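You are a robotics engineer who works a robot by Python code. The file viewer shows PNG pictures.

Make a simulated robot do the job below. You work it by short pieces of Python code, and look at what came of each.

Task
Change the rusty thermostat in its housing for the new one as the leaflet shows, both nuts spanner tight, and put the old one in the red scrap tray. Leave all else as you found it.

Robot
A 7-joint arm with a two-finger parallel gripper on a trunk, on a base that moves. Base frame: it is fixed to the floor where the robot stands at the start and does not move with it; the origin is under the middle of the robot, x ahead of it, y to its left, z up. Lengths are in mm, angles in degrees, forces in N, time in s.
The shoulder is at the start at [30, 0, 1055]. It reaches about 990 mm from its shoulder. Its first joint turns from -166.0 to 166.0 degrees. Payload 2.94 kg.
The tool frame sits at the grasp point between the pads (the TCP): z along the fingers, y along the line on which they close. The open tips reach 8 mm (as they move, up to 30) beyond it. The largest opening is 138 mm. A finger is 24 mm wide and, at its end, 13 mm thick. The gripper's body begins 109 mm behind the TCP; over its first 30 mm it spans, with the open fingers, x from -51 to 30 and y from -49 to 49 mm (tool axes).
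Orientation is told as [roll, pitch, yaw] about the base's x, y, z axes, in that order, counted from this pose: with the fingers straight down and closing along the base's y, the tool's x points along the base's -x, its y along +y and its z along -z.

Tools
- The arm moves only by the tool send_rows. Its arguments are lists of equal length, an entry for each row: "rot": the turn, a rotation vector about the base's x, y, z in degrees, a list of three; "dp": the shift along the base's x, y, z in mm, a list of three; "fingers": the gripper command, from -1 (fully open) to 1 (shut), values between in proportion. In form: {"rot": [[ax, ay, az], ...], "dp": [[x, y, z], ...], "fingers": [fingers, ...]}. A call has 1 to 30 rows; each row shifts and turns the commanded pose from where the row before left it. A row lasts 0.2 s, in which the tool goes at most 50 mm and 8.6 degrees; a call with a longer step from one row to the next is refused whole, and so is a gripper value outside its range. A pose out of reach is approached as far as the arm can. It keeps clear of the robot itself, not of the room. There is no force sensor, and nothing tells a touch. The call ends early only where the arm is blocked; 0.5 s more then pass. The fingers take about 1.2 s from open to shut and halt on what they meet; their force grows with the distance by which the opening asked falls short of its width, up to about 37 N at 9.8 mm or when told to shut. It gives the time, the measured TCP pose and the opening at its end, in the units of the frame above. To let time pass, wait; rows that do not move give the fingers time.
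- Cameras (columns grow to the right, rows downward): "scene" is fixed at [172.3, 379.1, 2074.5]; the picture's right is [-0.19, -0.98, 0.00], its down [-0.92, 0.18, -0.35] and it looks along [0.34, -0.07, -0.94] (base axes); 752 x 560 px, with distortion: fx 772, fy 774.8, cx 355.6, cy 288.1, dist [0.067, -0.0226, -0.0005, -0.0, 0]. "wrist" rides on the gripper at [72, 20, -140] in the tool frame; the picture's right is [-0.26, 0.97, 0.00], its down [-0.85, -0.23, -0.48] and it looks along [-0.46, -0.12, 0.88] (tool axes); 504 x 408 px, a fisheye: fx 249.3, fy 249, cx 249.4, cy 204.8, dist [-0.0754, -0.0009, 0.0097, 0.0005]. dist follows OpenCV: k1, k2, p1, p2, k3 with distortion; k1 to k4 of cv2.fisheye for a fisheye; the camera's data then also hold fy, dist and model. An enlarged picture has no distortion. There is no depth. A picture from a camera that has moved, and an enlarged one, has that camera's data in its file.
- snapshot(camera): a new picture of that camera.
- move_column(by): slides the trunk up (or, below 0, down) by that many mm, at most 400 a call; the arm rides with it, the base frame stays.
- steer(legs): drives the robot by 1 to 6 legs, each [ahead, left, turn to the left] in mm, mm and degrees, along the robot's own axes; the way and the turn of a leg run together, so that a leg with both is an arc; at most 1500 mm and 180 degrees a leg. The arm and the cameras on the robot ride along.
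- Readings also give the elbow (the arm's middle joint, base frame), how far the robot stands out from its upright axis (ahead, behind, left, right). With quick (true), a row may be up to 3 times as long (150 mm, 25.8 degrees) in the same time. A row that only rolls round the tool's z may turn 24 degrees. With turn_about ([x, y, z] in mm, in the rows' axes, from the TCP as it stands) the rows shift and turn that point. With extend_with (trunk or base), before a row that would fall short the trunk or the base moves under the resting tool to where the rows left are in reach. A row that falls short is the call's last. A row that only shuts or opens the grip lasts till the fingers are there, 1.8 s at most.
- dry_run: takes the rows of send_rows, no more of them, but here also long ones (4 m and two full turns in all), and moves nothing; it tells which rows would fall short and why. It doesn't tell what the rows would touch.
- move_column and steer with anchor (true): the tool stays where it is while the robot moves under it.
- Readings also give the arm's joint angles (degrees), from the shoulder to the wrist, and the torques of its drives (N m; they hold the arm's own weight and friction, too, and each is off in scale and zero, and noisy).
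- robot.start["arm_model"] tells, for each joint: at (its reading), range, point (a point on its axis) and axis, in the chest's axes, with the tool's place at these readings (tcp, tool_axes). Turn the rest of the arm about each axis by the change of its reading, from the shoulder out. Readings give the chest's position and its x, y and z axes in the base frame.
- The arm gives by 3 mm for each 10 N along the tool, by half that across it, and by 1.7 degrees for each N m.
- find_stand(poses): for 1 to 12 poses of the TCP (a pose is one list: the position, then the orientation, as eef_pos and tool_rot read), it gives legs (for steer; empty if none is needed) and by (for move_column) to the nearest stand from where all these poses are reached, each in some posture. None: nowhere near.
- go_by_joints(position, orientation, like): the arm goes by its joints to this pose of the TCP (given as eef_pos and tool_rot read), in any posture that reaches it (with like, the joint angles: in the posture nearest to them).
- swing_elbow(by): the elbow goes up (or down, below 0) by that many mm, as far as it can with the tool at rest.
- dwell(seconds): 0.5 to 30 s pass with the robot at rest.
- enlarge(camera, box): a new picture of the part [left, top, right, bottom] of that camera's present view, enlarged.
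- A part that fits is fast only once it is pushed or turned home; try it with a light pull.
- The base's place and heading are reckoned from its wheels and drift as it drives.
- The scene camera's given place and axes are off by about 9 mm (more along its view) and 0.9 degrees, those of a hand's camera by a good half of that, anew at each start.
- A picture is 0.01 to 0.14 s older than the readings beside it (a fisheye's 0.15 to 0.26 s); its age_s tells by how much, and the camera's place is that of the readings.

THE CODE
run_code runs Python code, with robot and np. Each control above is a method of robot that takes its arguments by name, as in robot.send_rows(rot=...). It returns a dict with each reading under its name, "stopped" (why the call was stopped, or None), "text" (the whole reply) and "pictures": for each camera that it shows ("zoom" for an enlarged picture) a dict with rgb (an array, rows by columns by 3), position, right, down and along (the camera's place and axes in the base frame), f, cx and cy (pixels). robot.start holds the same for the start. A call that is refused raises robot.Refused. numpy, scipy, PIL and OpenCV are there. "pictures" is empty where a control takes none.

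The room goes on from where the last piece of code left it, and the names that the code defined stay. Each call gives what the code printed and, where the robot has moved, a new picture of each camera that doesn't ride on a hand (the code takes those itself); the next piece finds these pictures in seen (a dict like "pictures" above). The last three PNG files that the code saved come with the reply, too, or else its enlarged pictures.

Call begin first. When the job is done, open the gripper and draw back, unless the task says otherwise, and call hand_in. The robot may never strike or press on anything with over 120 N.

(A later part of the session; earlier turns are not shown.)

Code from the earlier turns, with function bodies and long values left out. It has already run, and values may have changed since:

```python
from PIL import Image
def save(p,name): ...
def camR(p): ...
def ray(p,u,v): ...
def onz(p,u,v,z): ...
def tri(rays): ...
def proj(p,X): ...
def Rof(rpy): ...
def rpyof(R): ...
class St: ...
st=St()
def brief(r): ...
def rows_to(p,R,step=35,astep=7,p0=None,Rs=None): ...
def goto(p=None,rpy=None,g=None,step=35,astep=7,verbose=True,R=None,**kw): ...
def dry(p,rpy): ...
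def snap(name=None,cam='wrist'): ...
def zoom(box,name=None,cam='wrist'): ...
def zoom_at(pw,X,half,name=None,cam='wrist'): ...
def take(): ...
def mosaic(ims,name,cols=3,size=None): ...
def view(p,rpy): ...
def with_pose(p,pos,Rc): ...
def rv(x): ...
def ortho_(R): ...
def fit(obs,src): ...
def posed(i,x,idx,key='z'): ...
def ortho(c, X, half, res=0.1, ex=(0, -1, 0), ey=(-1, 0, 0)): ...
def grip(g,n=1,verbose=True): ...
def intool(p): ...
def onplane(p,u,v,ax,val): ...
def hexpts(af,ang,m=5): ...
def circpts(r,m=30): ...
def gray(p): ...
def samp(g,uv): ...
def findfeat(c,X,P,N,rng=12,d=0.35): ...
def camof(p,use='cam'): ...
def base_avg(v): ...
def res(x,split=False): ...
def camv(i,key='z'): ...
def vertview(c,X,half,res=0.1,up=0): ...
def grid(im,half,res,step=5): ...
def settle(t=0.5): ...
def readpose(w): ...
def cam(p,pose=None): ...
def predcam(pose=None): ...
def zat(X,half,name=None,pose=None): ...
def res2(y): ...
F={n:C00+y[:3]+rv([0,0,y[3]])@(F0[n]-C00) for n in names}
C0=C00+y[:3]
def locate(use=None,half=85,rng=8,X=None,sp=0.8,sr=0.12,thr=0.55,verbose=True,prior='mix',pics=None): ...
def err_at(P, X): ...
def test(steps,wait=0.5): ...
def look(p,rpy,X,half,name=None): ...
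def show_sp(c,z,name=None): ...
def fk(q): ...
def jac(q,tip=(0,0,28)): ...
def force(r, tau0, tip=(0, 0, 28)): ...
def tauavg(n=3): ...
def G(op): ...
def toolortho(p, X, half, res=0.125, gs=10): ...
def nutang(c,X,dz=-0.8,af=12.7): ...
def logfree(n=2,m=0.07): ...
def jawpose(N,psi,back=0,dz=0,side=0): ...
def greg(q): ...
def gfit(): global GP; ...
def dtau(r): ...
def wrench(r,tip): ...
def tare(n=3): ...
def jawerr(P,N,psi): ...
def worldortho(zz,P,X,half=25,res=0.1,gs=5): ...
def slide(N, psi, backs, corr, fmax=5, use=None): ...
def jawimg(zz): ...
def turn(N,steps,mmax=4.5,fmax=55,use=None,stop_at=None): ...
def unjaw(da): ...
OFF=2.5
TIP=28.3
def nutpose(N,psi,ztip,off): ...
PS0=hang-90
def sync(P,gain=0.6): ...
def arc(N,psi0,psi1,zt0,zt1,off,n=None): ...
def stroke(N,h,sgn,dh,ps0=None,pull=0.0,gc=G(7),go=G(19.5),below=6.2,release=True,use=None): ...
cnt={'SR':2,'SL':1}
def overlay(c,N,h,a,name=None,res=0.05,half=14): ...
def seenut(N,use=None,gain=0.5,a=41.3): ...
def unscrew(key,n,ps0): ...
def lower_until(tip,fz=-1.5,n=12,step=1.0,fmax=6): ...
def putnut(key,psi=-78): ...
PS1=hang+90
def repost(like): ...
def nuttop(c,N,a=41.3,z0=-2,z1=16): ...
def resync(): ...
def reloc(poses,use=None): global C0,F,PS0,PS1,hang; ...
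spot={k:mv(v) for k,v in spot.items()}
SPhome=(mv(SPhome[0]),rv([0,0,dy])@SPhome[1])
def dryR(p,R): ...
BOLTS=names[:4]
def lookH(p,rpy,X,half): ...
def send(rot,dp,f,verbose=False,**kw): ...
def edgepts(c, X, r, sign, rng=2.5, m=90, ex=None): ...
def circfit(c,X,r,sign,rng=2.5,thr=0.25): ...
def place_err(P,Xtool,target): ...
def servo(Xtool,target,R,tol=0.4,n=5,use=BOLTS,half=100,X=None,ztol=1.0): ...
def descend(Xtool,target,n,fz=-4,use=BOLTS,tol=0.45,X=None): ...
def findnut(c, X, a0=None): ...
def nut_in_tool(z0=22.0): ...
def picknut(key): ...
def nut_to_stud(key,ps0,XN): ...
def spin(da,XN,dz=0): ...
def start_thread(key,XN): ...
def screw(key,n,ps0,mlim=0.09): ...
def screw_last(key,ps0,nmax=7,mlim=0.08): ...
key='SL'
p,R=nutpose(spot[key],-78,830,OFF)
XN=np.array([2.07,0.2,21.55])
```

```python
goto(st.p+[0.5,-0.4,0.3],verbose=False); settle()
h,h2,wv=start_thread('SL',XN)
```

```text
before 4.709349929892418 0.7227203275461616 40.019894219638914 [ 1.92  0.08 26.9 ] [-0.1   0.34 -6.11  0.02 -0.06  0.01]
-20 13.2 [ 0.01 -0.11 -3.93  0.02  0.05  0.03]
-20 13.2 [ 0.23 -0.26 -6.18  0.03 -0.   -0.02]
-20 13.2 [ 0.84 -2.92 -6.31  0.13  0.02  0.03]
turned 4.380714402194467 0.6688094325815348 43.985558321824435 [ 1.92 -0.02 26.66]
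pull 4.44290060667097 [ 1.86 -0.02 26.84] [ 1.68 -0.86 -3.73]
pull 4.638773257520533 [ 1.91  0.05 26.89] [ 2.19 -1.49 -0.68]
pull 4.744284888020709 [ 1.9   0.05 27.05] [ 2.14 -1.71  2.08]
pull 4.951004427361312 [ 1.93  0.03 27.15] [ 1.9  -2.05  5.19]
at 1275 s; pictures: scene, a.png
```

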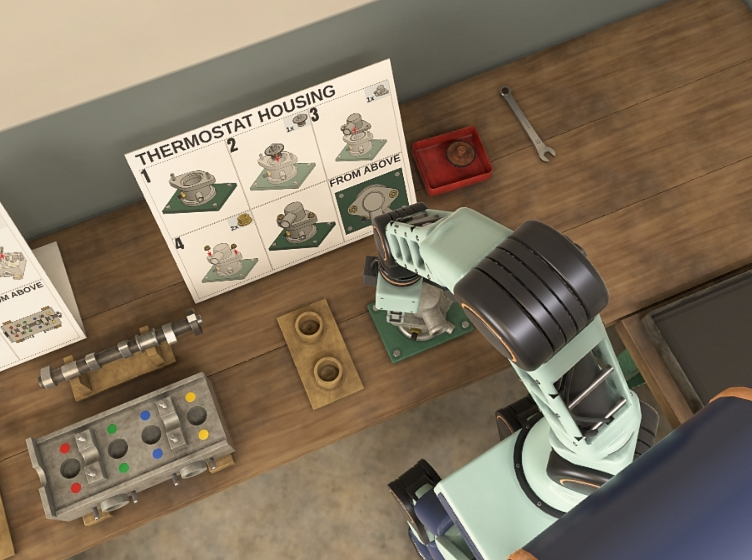

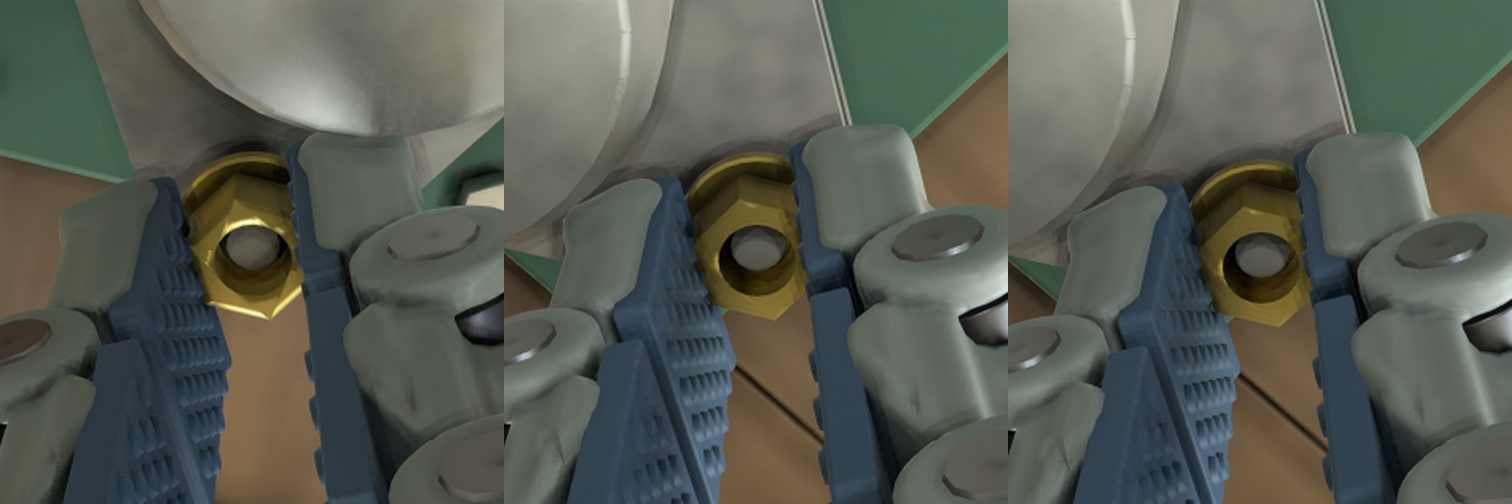

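```python
goto(st.p-[0,0,1.8],verbose=False); grip(G(19.5),2,False); settle()
h,sc,a,e,z2=seenut(F['SL'],use=BOLTS,gain=0.6); print(h,sc,a,e)
cnt['SL']=24
screw('SL',20,PS1)
```

```text
4.299253487718057 0.733326390801494 41.69762932988353 [ 1.89  0.66 27.81]
h 4.23 (sc 0.70) ang 42.0 nut in tool [ 2.36 -0.11 28.31] open 13.3 13.3 F [2.81 1.63 5.37] Mz 0.00
h 4.06 (sc 0.71) ang 42.2 nut in tool [ 2.32  0.97 26.62] open 13.1 13.1 F [ 2.18 -1.6  -0.19] Mz 0.02
h 3.96 (sc 0.74) ang 41.6 nut in tool [ 2.86 -0.76 26.36] open 13.2 13.2 F [-0.55  0.81 -0.01] Mz 0.07
h 3.80 (sc 0.77) ang 41.9 nut in tool [ 2.04  0.41 25.82] open 13.3 13.3 F [ 0.65 -0.22 -3.48] Mz -0.02
h 3.56 (sc 0.76) ang 41.4 nut in tool [ 1.16  0.31 26.05] open 13.5 13.5 F [-1.45 -2.96  0.53] Mz -0.00
h 3.11 (sc 0.75) ang 41.5 nut in tool [ 2.91  0.18 26.81] open 13.1 13.1 F [-0.31  0.93  3.37] Mz 0.01
h 3.37 (sc 0.76) ang 41.7 nut in tool [ 2.4   0.16 24.84] open 13.2 13.2 F [-0.35  0.87 -2.97] Mz -0.01
h 3.01 (sc 0.76) ang 41.7 nut in tool [ 3.5   0.15 25.18] open 13.0 13.0 F [-1.15  0.64 -0.26] Mz 0.05
h 2.46 (sc 0.75) ang 41.9 nut in tool [ 1.9  -1.16 25.17] open 13.3 13.3 F [-2.35  1.95 -3.88] Mz -0.01
h 2.51 (sc 0.77) ang 42.6 nut in tool [ 2.28  0.41 25.2 ] open 13.2 13.2 F [ 0.62 -0.22 -0.42] Mz 0.06
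h 2.48 (sc 0.77) ang 42.5 nut in tool [ 2.35  0.4  25.46] open 13.2 13.2 F [-1.16 -2.58  3.07] Mz -0.00
h 2.05 (sc 0.76) ang 41.7 nut in tool [ 3.    0.59 25.26] open 13.1 13.1 F [2.39 1.45 0.99] Mz 0.05
h 2.03 (sc 0.77) ang 42.3 nut in tool [ 2.75 -0.83 23.71] open 13.3 13.3 F [-0.58  0.64 -0.49] Mz 0.08
h 1.80 (sc 0.76) ang 41.8 nut in tool [ 2.67 -0.15 23.7 ] open 13.4 13.4 F [ 1.06  2.31 -4.39] Mz 0.05
h 0.98 (sc 0.75) ang 41.5 nut in tool [ 2.93 -1.27 24.89] open 13.2 13.2 F [-1.9   2.04 -0.42] Mz 0.04
h 1.36 (sc 0.75) ang 42.2 nut in tool [ 2.77  0.45 23.6 ] open 13.4 13.4 F [ 1.89 -1.69 -0.65] Mz -0.00
h 1.09 (sc 0.76) ang 41.9 nut in tool [ 2.08  0.04 24.29] open 13.1 13.1 F [ 1.51 -0.35 -3.54] Mz 0.02
h 0.67 (sc 0.78) ang 42.1 nut in tool [ 2.31  0.3  23.62] open 13.2 13.2 F [0.22 0.45 6.16] Mz 0.00
h 0.33 (sc 0.79) ang 42.1 nut in tool [ 1.12 -0.06 23.45] open 13.2 13.2 F [-2.2  -1.86  0.05] Mz -0.01
h 0.42 (sc 0.81) ang 42.1 nut in tool [ 2.66  0.15 23.42] open 13.1 13.1 F [-0.68  0.68 -0.53] Mz 0.09
{'SR': 2, 'SL': 4} model h 0.43
t 1409.9 pos [538.0, 252.7, 912.1] rot [-0.1, -0.2, 72.0] open 19.5 stopped None
   q [-38.8, 21.2, -31.4, 135.2, 23.6, 28.3, -62.9] tau [-0.12, -10.38, -1.45, -4.45, 0.07, 0.05, 0.03]
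at 1410 s; pictures: scene, a.png
```

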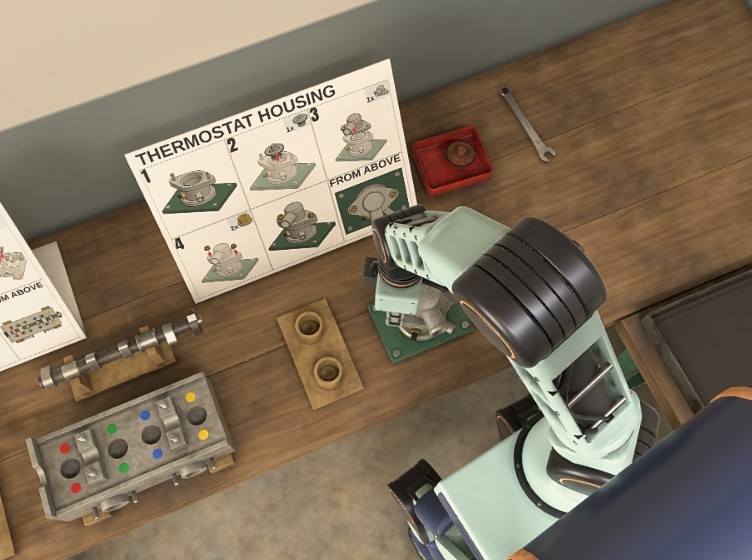

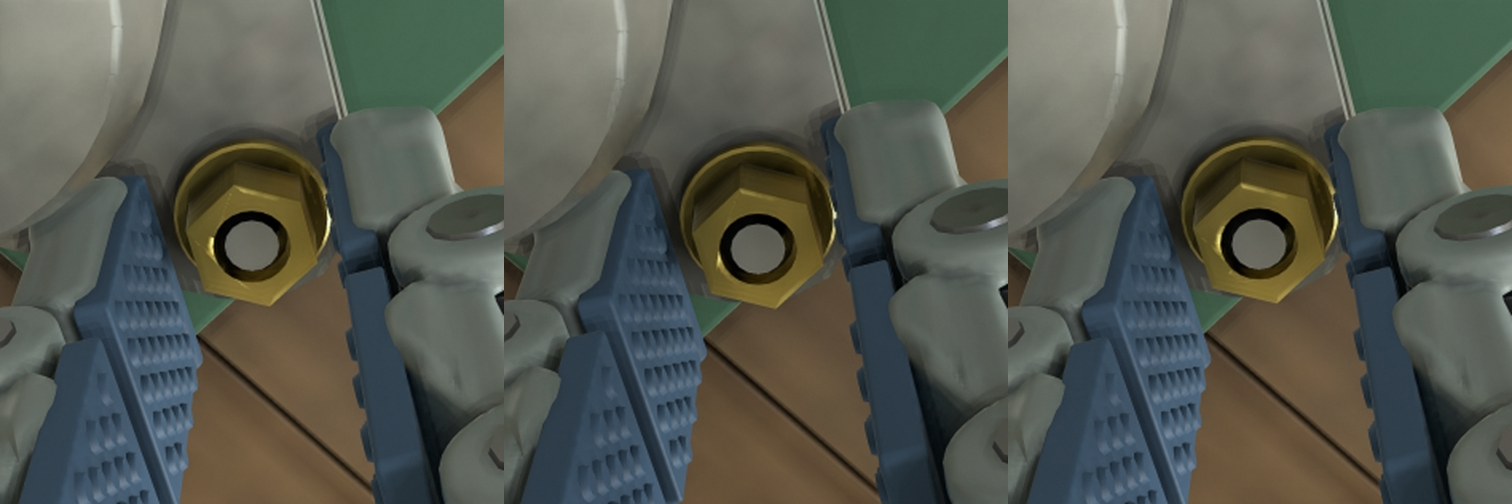

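```python
aL=screw_last('SL',PS1)
```

```text
h 0.10 ang 42.0 lag -0.0 [(0.02, 13.2), (0.04, 13.2), (-0.02, 13.2), (-0.02, 13.2)]
h 0.16 ang 42.2 lag 0.2 [(0.0, 13.0), (0.03, 13.0), (0.02, 13.0), (-0.0, 13.0)]
h 0.14 ang 15.5 lag 18.5 [(-0.07, 13.1), (-0.06, 13.7), (-0.07, 14.7)]
{'SR': 2, 'SL': 2} psi 87.02448346938222
at 1439 s; pictures: scene, a.png
```

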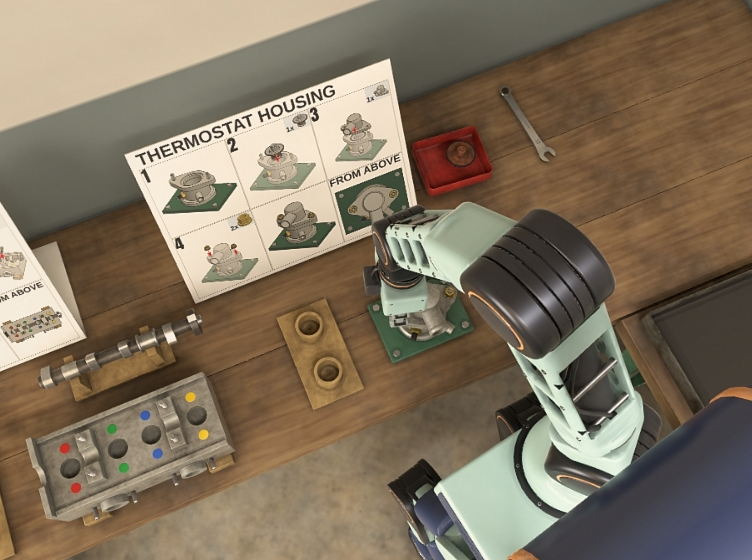

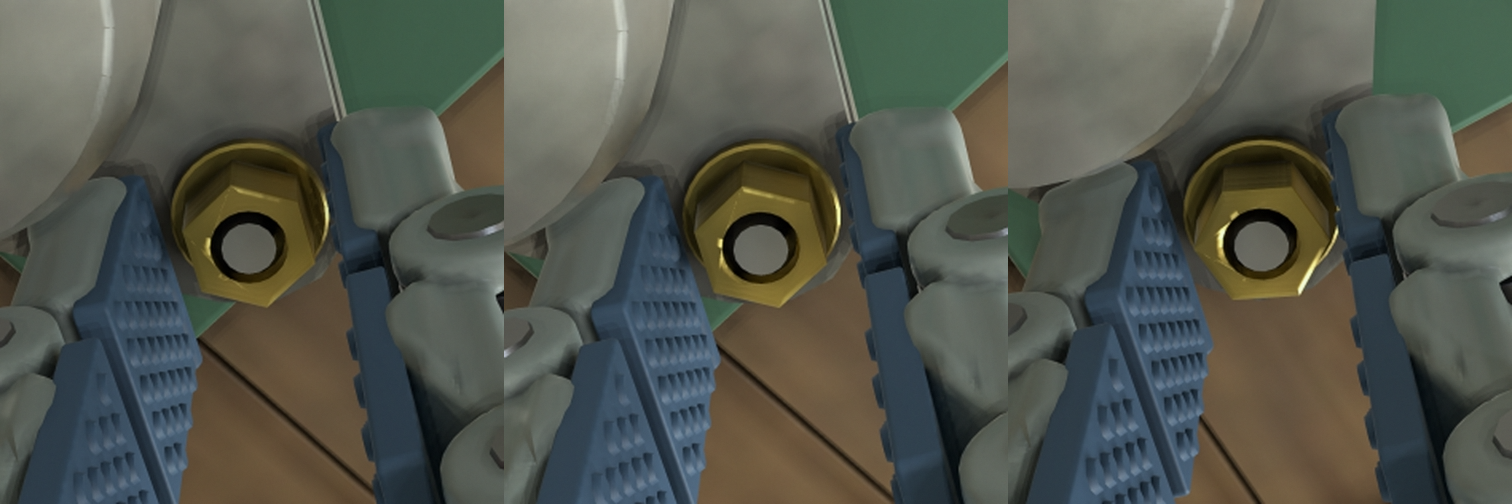

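```python
goto(st.p+[0,0,15],step=5,verbose=False); goto(st.p+[0,0,70],step=20,verbose=False)
grip(G(28),2)
goto([660,80,1000],[0,0,15],verbose=False)
goto(SPhome[0]+[-40,0,130],R=SPhome[1],verbose=False)
goto(SPhome[0]+[0,0,20],R=SPhome[1],step=20); tare()
z1=zat(st.p+st.R@[45,0,45],110); rp=readpose(z1); print(rp[0]-st.p,SPhome[0]); sync(rp,0.7)
Image.fromarray(toolortho(z1,[30,0,rp[0][2]-807],92)[500:970]).save('a.png')
```

```text
g 0.5942028985507246 open 28.0 t 1442.3
t 1448.8 pos [909.4, -59.2, 851.4] rot [0.2, 0.2, 15.1] open 28.0 stopped None
   q [19.1, 72.2, -35.5, 49.7, 36.9, 67.1, -42.0] tau [-0.66, -23.62, -3.47, -6.24, 0.19, -0.05, 0.0]
[ 0.91 -0.91 -0.05] [908.57 -58.07 831.01]
at 1450 s; pictures: scene, a.png
```

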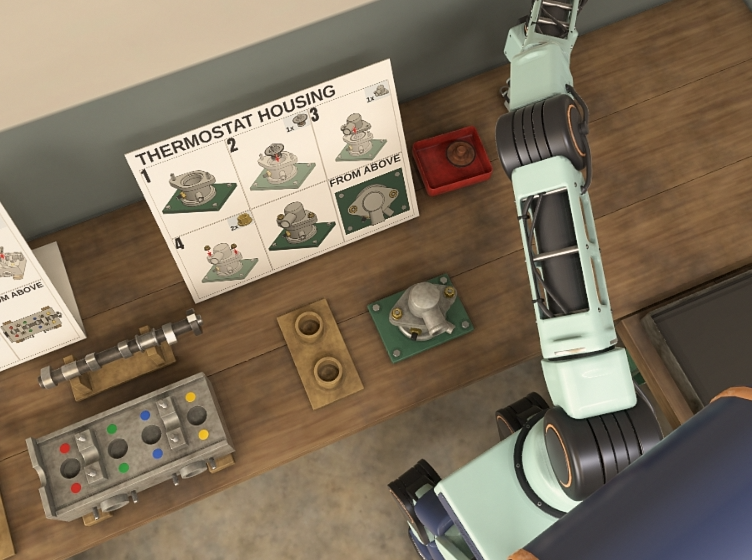

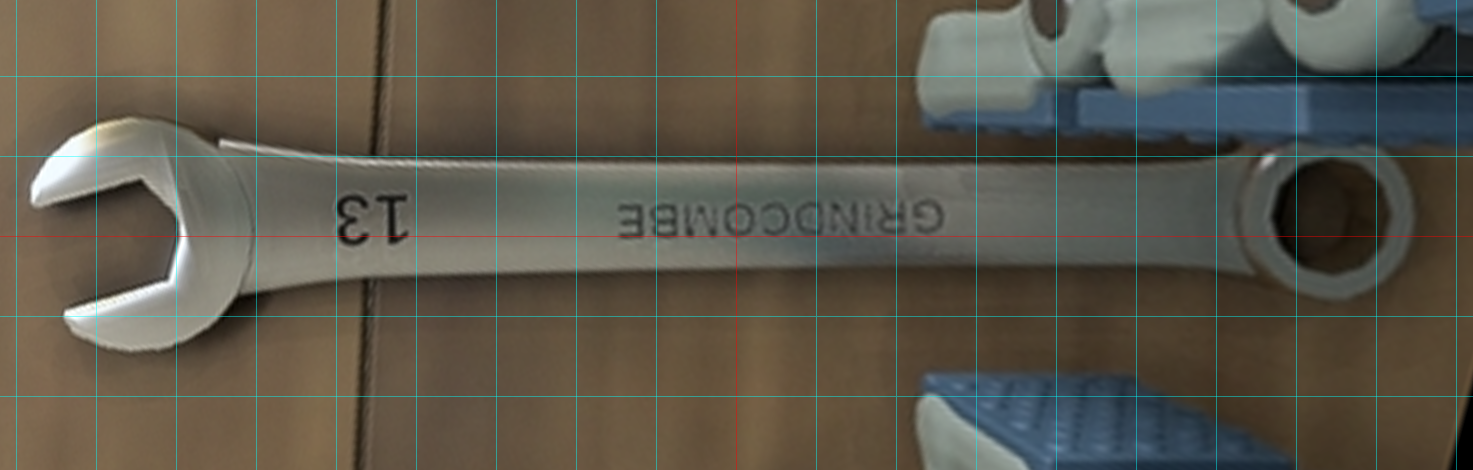

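```python
goto(st.p+st.R@[2.0,2.5,0],verbose=False)
goto([st.p[0],st.p[1],834],step=5,verbose=False); tare()
ok=lower_until([0,0,28],fz=-1.0,n=8); print(ok)
goto(st.p+[0,0,0.7],verbose=False); print(wrench(settle(),[0,0,28]))
grip(G(15),2); grip(1,2); r=settle(); print(wrench(r,[0,0,28]),r['opening'],r['eef_pos'])
SPhome=(st.p.copy(),st.R.copy())
zj0=zat(st.p+st.R@[103,-1,23],35); print(readpose(zj0)[0])
goto(st.p+[0,0,8],step=4,verbose=False); goto(st.p+[0,0,30],step=12,verbose=False); st.m=0.07; r=settle(); brief(r)
zj=zat(st.p+st.R@[103,-1,23],35)
mosaic([toolortho(zj0,[103,0,23],20,0.05,5),toolortho(zj,[103,0,23],20,0.05,5)],'a.png',2)
```

```text
z cmd 833.0 read 834.4 [ 0.07 -0.01 -0.18]
  z cmd 832.0 read 832.8 [-0.02  0.18 -0.07]
  z cmd 831.0 read 831.1 [-0.08  0.26 -0.04]
  z cmd 830.0 read 829.6 [-0.19  0.22 -0.02]
  z cmd 829.0 read 829.5 [ 0.4   0.84 -1.53]
True
[-1.44  0.24 -2.69  0.04 -0.08  0.04]
g 0.782608695652174 open 14.4 t 1459.9
g 1 open 13.2 t 1460.9
[ 0.1   0.05 -0.3  -0.01 -0.02  0.01] 13.2 [906.6, -55.4, 828.9]
[906.67 -55.46 829.38]
t 1463.7 pos [906.8, -55.2, 865.5] rot [0.0, 0.1, 15.1] open 13.2 stopped None
   q [17.5, 70.2, -37.0, 52.5, 38.0, 67.0, -43.0] tau [-0.09, -23.63, -3.99, -6.38, 0.09, 0.0, 0.02]
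at 1464 s; pictures: scene, a.png
```

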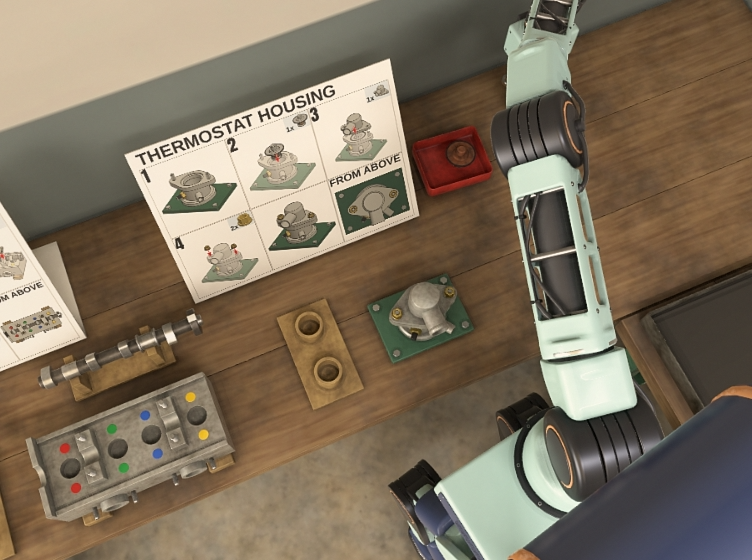

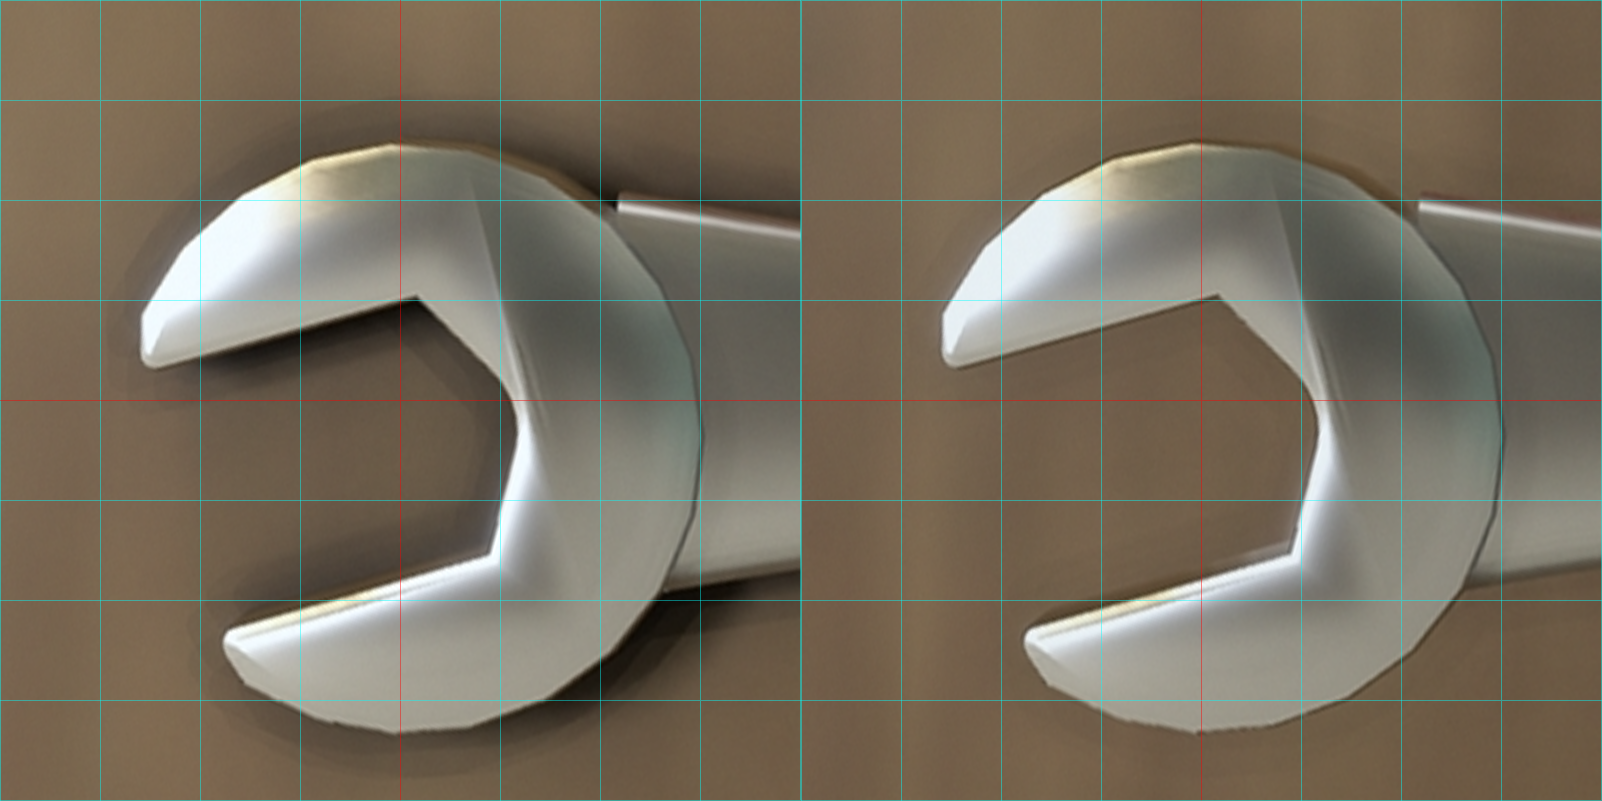

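```python
JAW=np.array([105.63,-2.8,25.5]); JANG=16.3
def engage(key,psi_near):
    N=F[key]
    p,R=jawpose(N,psi_near,dz=55,back=25); goto(p,R=R,verbose=False); settle()
    P,zz=locate(X=C0-[0,0,30],half=110); sync(P,0.6); na=nutang(cam(zat(N,30,pose=P),P),N,dz=-0.4)
    psi=psi_near+((na+30-JANG-psi_near)+30)%60-30; print('nut',na,'psi',psi)
    p,R=jawpose(N,psi,dz=1,back=21); goto(p,R=R,step=12,verbose=False); tare(4); brief(st.last)
    corr=np.array([0,0,1.0]); E=[]
    for b in (20,18,16):
        P,zz=slide(N,psi,[b],corr,fmax=3.5); e=jawerr(P,N,psi)-[b,0,1.0]; corr-=0.6*e
    for b in (14,12,10,8,6,4,2.5,1,0,-1,-2):
        P,zz=slide(N,psi,[b],corr,fmax=3.5); e=jawerr(P,N,psi); wv=wrench(st.last,JAW)
        if np.linalg.norm(wv[:2])>2.5 and e[0]<0.6: break
        if np.linalg.norm(wv[:3])>4.5: print('caught'); break
        if b>11: corr[1]-=0.5*e[1]
    Image.fromarray(worldortho(zat(N,35),P,N-[0,0,1],20,0.05)).save('a.png')
    return psi,corr
goto([860,-50,990],[0,0,0],verbose=False); goto([720,50,1000],[0,0,-25],verbose=False)
psi,corr=engage('SR',-30.8)
```

```text
loc ['NR', 'FL', 'FR', 'SL', 'SR'] px 0.16 true-cmd [-0.45  1.47 -1.3 ] [ 0.04 -0.01  0.14]
nut 16.811981854886014 psi -29.488018145113987
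t 1471.4 pos [669.6, 106.1, 910.4] rot [-0.1, -0.1, -29.6] open 13.2 stopped None
   q [-24.1, 38.4, -50.9, 119.2, 44.4, 43.5, -4.6] tau [-0.08, -13.19, -4.41, -4.89, 0.09, 0.03, 0.01]
back 20 jaw [19.15 -0.35  1.75] yaw -29.6 F along -0.0 side 0.1 z -0.5  Mz 0.01
back 18 jaw [18.24 -0.36  0.68] yaw -29.6 F along 0.2 side -0.1 z 0.1  Mz 0.00
back 16 jaw [16.16 -0.66  1.06] yaw -29.6 F along -0.1 side 0.1 z -0.2  Mz 0.00
back 14 jaw [13.28  0.13  1.93] yaw -29.6 F along -0.2 side -0.0 z -0.6  Mz -0.02
back 12 jaw [11.09 -0.16  1.52] yaw -29.5 F along 0.4 side -0.1 z -0.4  Mz -0.01
back 10 jaw [ 9.21 -0.19  1.34] yaw -29.6 F along 0.0 side -0.1 z -0.7  Mz -0.01
back 8 jaw [ 7.64 -0.38  1.67] yaw -29.6 F along 0.2 side 0.0 z -0.9  Mz 0.01
back 6 jaw [ 5.62 -0.07  1.5 ] yaw -29.4 F along 0.7 side 1.1 z -0.1  Mz 0.03
back 4 jaw [ 3.73 -0.06  2.09] yaw -29.5 F along 0.2 side 0.5 z -0.4  Mz 0.00
back 2.5 jaw [ 2.8  -0.07  1.9 ] yaw -29.5 F along 0.2 side 0.3 z -0.2  Mz 0.02
back 1 jaw [ 0.86 -0.03  1.76] yaw -29.6 F along -0.1 side 0.1 z -0.2  Mz -0.00
back 0 jaw [-0.12 -0.08  1.45] yaw -29.6 F along -0.0 side -0.2 z -0.3  Mz 0.00
back -1 jaw [-0.03 -0.09  1.47] yaw -29.6 F along -0.1 side 0.0 z -0.7  Mz 0.00
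back -2 jaw [-0.53 -0.24  1.11] yaw -29.7 F along -2.6 side 1.1 z -0.7  Mz 0.01
at 1486 s; pictures: scene, a.png
```

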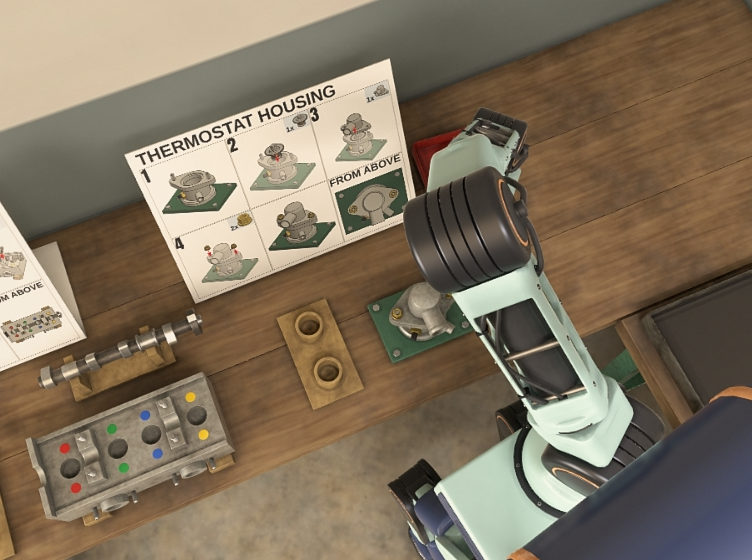

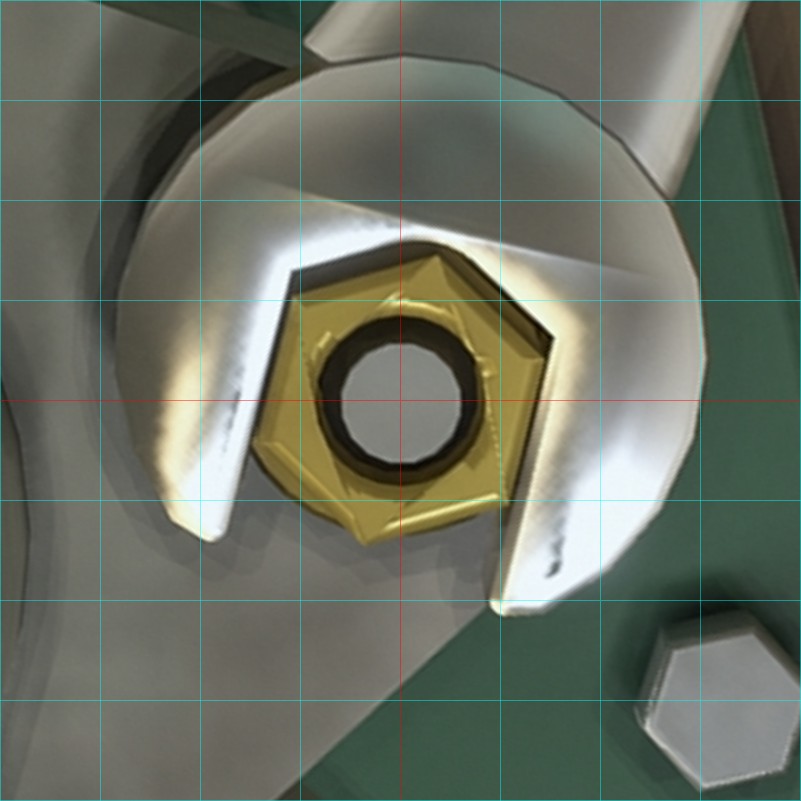

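```python
N=F['SR']; JOFF=np.array([-0.4,0.,0])
turn(N,[-4,-4,-4,-4,-4,-3,-3,-3,-2,-2,-2],mmax=0.9)
```

```text
cmd -33.5 tool -33.3 nut 13.8 jaw [-0.5  -0.26  1.02] F along -2.3 side 1.7 z -1.8  Mz -0.02 (first -0.09) open 13.2
cmd -37.5 tool -37.4 nut 9.8 jaw [-0.49 -0.25  0.96] F along -2.0 side 0.4 z -1.5  Mz -0.03 (first -0.14) open 13.2
cmd -41.5 tool -41.3 nut 5.9 jaw [-0.53 -0.28  0.73] F along -5.0 side 1.4 z -1.0  Mz -0.08 (first -0.08) open 13.2
cmd -45.5 tool -45.4 nut 1.9 jaw [-0.51 -0.36  1.06] F along -2.8 side 1.7 z 0.9  Mz -0.06 (first -0.09) open 13.2
cmd -49.5 tool -49.3 nut 58.3 jaw [-0.54 -0.32  1.1 ] F along -2.6 side 0.7 z 1.3  Mz -0.12 (first -0.17) open 13.2
cmd -52.5 tool -52.5 nut 55.2 jaw [-0.52 -0.35  1.4 ] F along -0.7 side -1.0 z 0.7  Mz -0.06 (first -0.13) open 13.2
cmd -55.5 tool -55.4 nut 52.4 jaw [-0.53 -0.3   1.61] F along -2.5 side 0.8 z 2.0  Mz -0.11 (first -0.15) open 13.2
cmd -58.5 tool -58.4 nut 49.0 jaw [-0.49 -0.29  1.62] F along -3.3 side 1.0 z 0.9  Mz -0.13 (first -0.17) open 13.2
cmd -60.5 tool -60.4 nut 47.1 jaw [-0.49 -0.3   1.69] F along -3.7 side 1.3 z -0.6  Mz -0.16 (first -0.12) open 13.2
cmd -62.5 tool -62.4 nut 45.3 jaw [-0.48 -0.18  2.07] F along -3.1 side 1.2 z 1.9  Mz -0.15 (first -0.12) open 13.2
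cmd -64.5 tool -64.6 nut 43.1 jaw [-0.49 -0.26  2.16] F along -3.9 side -0.4 z 0.5  Mz -0.19 (first -0.15) open 13.2
at 1499 s; pictures: scene, a.png
```

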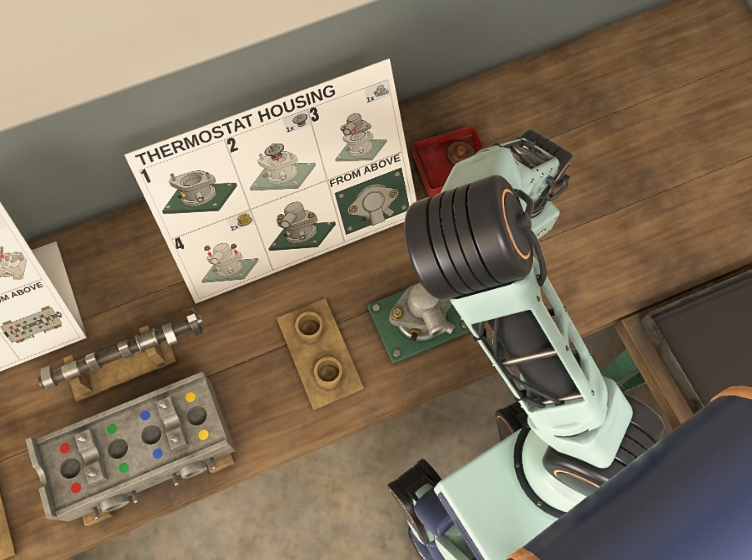

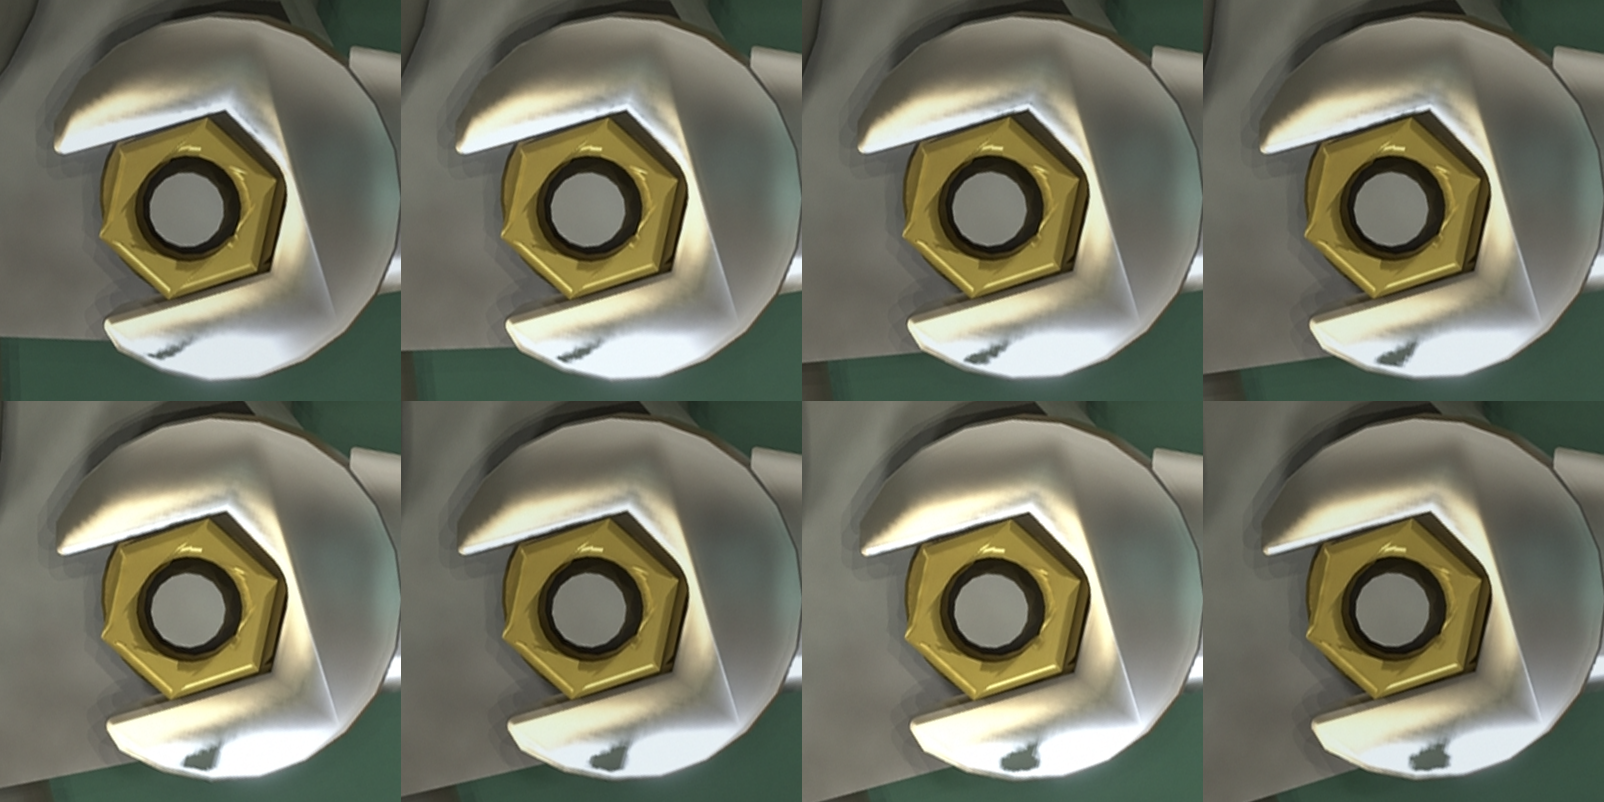

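```python
goto(st.p-[0,0,0.7],verbose=False)
turn(N,[-1.5]*7,mmax=0.8)
```

```text
cmd -66.0 tool -66.2 nut 41.6 jaw [-0.52 -0.33  2.12] F along -4.2 side -0.5 z -1.9  Mz -0.19 (first -0.15) open 13.2
cmd -67.5 tool -67.6 nut 40.2 jaw [-0.53 -0.43  2.12] F along -5.6 side -0.5 z -2.1  Mz -0.24 (first -0.24) open 13.2
cmd -69.0 tool -68.9 nut 38.9 jaw [-0.55 -0.47  1.98] F along -4.8 side -0.2 z -0.8  Mz -0.16 (first -0.24) open 13.2
cmd -70.5 tool -70.6 nut 37.2 jaw [-0.58 -0.47  1.75] F along -4.0 side -0.1 z 0.1  Mz -0.23 (first -0.31) open 13.2
cmd -72.0 tool -71.7 nut 36.3 jaw [-0.56 -0.41  1.75] F along -3.5 side -0.4 z 0.6  Mz -0.21 (first -0.25) open 13.2
cmd -73.5 tool -73.3 nut 34.6 jaw [-0.54 -0.38  1.93] F along -0.7 side -1.6 z 0.2  Mz -0.13 (first -0.26) open 13.2
cmd -75.0 tool -75.0 nut 33.3 jaw [-0.53 -0.33  1.91] F along -1.5 side -3.0 z -0.5  Mz -0.26 (first -0.39) open 13.2
at 1507 s; pictures: scene, a.png
```

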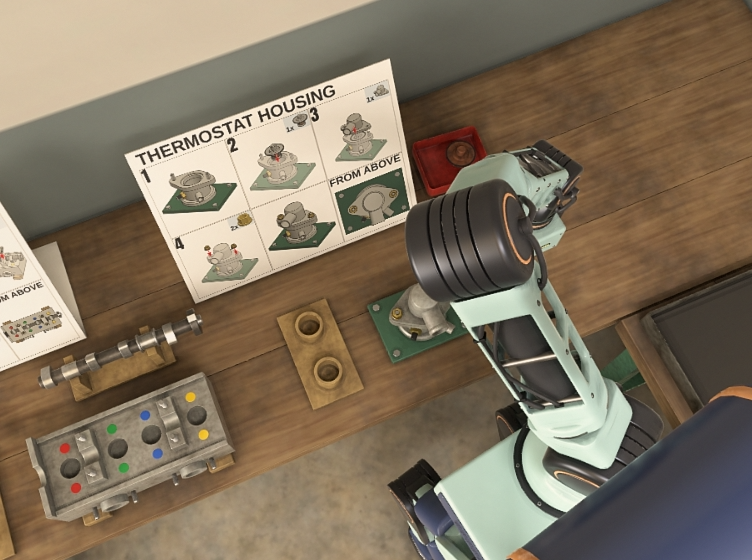

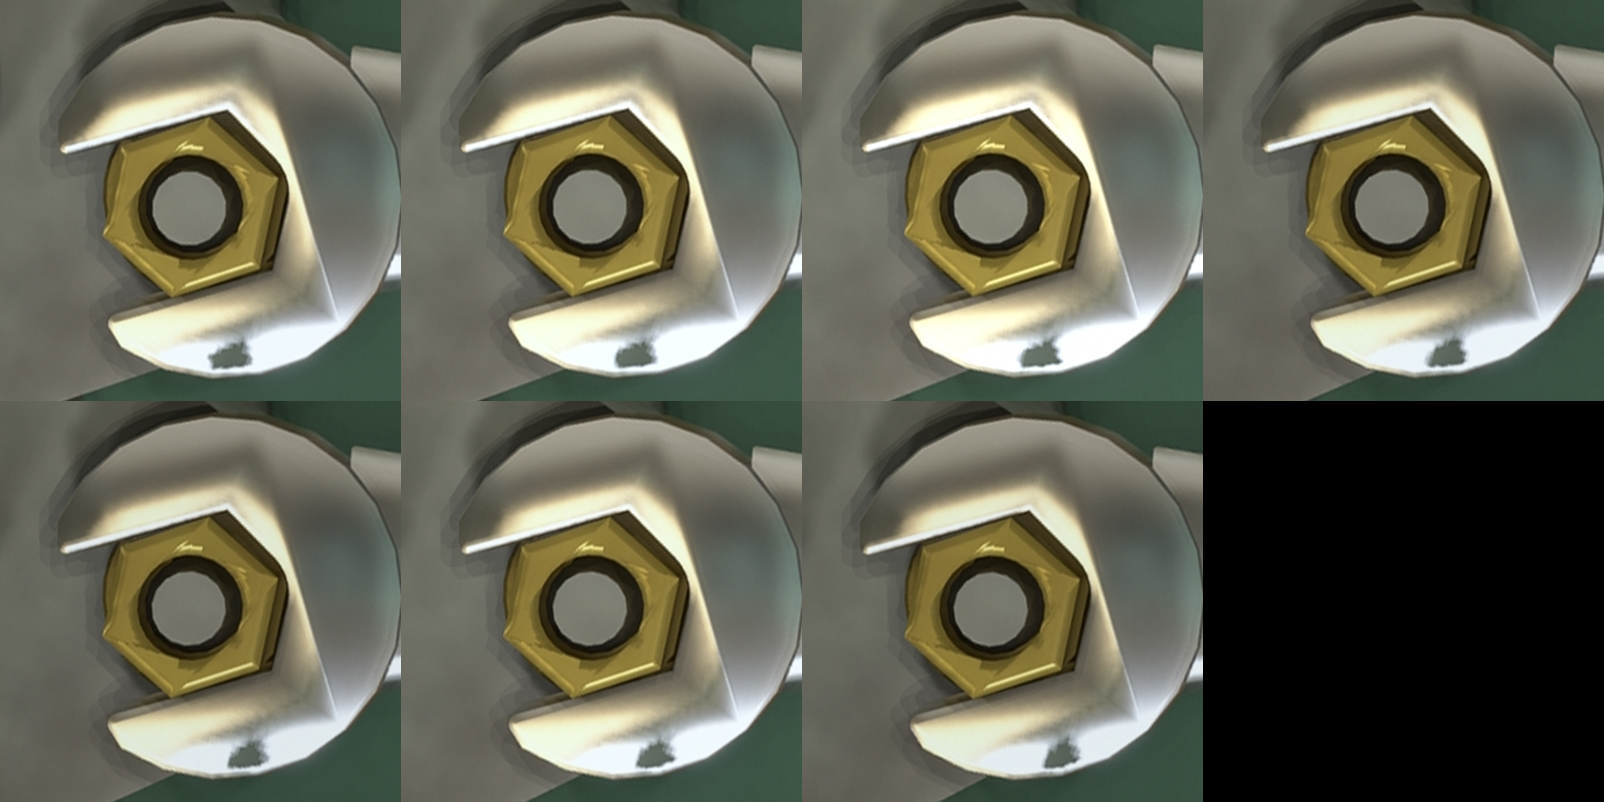

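```python
turn(N,[-2]*7,mmax=0.75)
```

```text
cmd -77.0 tool -76.9 nut 31.3 jaw [-0.54 -0.41  1.77] F along -1.4 side -2.5 z -1.6  Mz -0.16 (first -0.30) open 13.2
cmd -79.0 tool -79.2 nut 29.1 jaw [-0.53 -0.41  1.84] F along -2.5 side -1.5 z 0.0  Mz -0.22 (first -0.26) open 13.2
cmd -81.0 tool -80.8 nut 27.4 jaw [-0.57 -0.4   1.79] F along -2.2 side -1.5 z -2.0  Mz -0.28 (first -0.29) open 13.2
cmd -83.0 tool -83.0 nut 25.2 jaw [-0.49 -0.34  1.9 ] F along -2.9 side -1.4 z -1.3  Mz -0.27 (first -0.38) open 13.2
cmd -85.0 tool -84.9 nut 23.2 jaw [-0.55 -0.36  1.66] F along -5.0 side -0.7 z -0.7  Mz -0.30 (first -0.45) open 13.2
cmd -87.0 tool -87.4 nut 20.6 jaw [-0.54 -0.41  1.63] F along -2.8 side -2.5 z -0.3  Mz -0.24 (first -0.36) open 13.2
cmd -89.0 tool -88.8 nut 19.3 jaw [-0.57 -0.44  0.63] F along -3.2 side -1.4 z -3.0  Mz -0.30 (first -0.37) open 13.2
at 1515 s; pictures: scene, a.png
```

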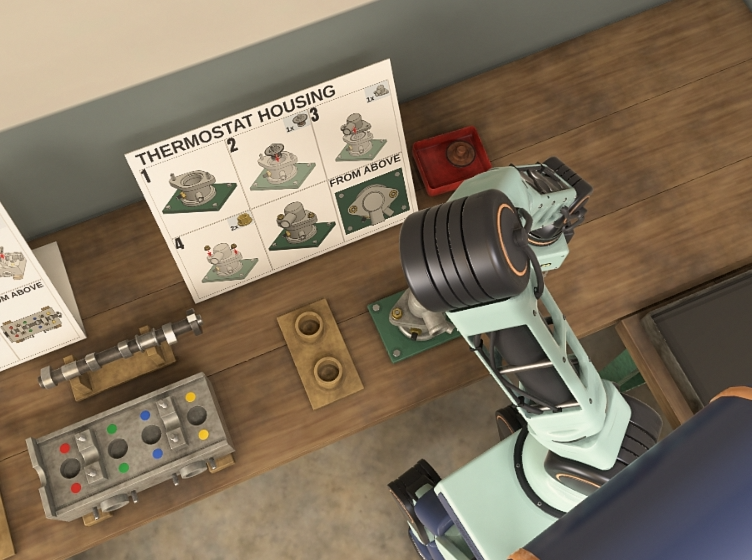

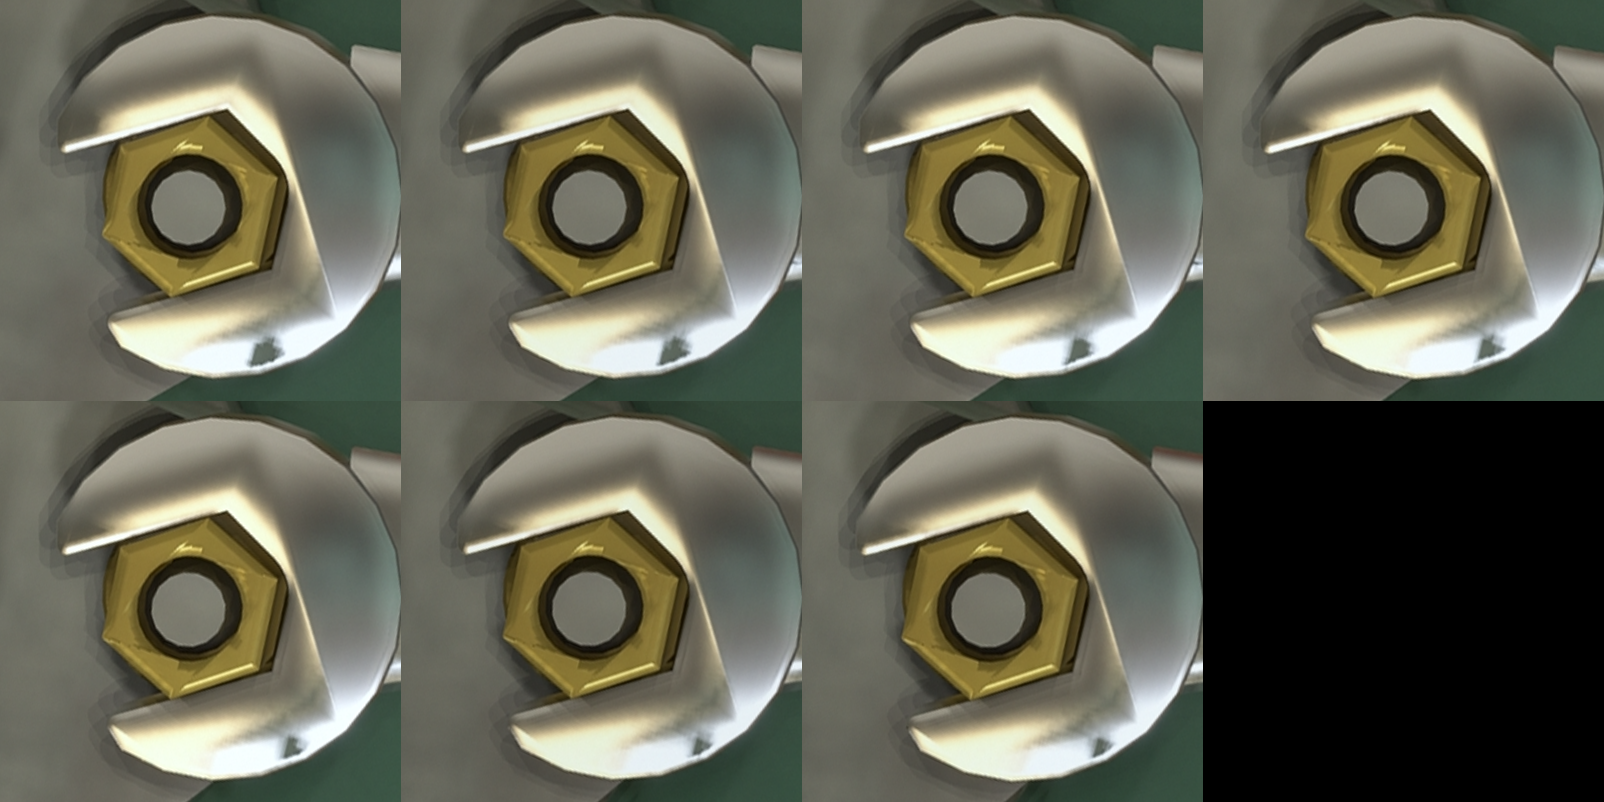

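```python
unjaw(+1.8)
goto([600,130,985],[0,0,-30],verbose=False)
p,R=jawpose(F['SL'],30,dz=70,back=15); goto(p,R=R,verbose=False)
psi,corr=engage('SL',89.3)
```

```text
out 4 [-1.61  0.01 -0.37 -0.1   0.07 -0.01]
out 4 [-1.54 -0.1  -0.29  0.03  0.01  0.  ]
out 6 [ 0.34  0.2   0.07 -0.05  0.1   0.03]
out 8 [ 0.    0.07 -0.65  0.04 -0.02 -0.  ]
loc ['SL', 'SR'] px 0.05 true-cmd [ 0.93  0.02 -0.51] [ 0.12 -0.03  0.15]
nut 16.5293739613318 psi 90.2293739613318
t 1532.5 pos [530.6, 375.5, 910.9] rot [0.0, -0.2, 89.9] open 13.2 stopped None
   q [-48.3, 28.0, -26.2, 122.2, 21.9, 34.2, -62.5] tau [-0.15, -13.42, -1.8, -5.39, 0.11, 0.02, 0.06]
back 20 jaw [18.01  0.88  1.36] yaw 90.1 F along -0.3 side -0.1 z -0.2  Mz -0.02
back 18 jaw [17.53 -0.06  0.89] yaw 90.0 F along 0.0 side 0.0 z 0.4  Mz 0.01
back 16 jaw [16.66  0.32  1.69] yaw 90.0 F along -0.1 side -0.2 z -0.4  Mz -0.03
back 14 jaw [14.06  0.45  0.9 ] yaw 90.1 F along 0.0 side 0.2 z -0.4  Mz 0.01
back 12 jaw [11.15 -0.41  0.63] yaw 90.2 F along 0.4 side 0.5 z 0.4  Mz -0.06
back 10 jaw [ 9.68 -0.35  1.17] yaw 90.3 F along 0.3 side 1.2 z -0.5  Mz -0.03
back 8 jaw [ 7.89 -0.29  0.44] yaw 90.3 F along 0.4 side 1.6 z 0.1  Mz -0.02
back 6 jaw [ 6.53 -0.31  1.03] yaw 90.1 F along 0.4 side 0.1 z 0.4  Mz -0.03
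back 4 jaw [ 4.69 -0.45  1.5 ] yaw 90.1 F along -0.0 side -0.2 z -0.5  Mz -0.00
back 2.5 jaw [ 1.88 -0.58  1.86] yaw 90.2 F along -0.3 side 0.1 z -0.4  Mz -0.00
back 1 jaw [ 1.   -0.22  2.63] yaw 90.3 F along -0.1 side -0.1 z -0.0  Mz -0.05
back 0 jaw [ 0.18 -0.17  2.13] yaw 90.3 F along 0.1 side 0.4 z -0.0  Mz -0.00
back -1 jaw [-0.57 -0.34  1.75] yaw 90.2 F along -2.3 side 0.5 z -1.1  Mz 0.02
back -2 jaw [-0.52 -0.3   1.93] yaw 90.1 F along -5.4 side 2.3 z -1.0  Mz -0.00
at 1547 s; pictures: scene, a.png
```

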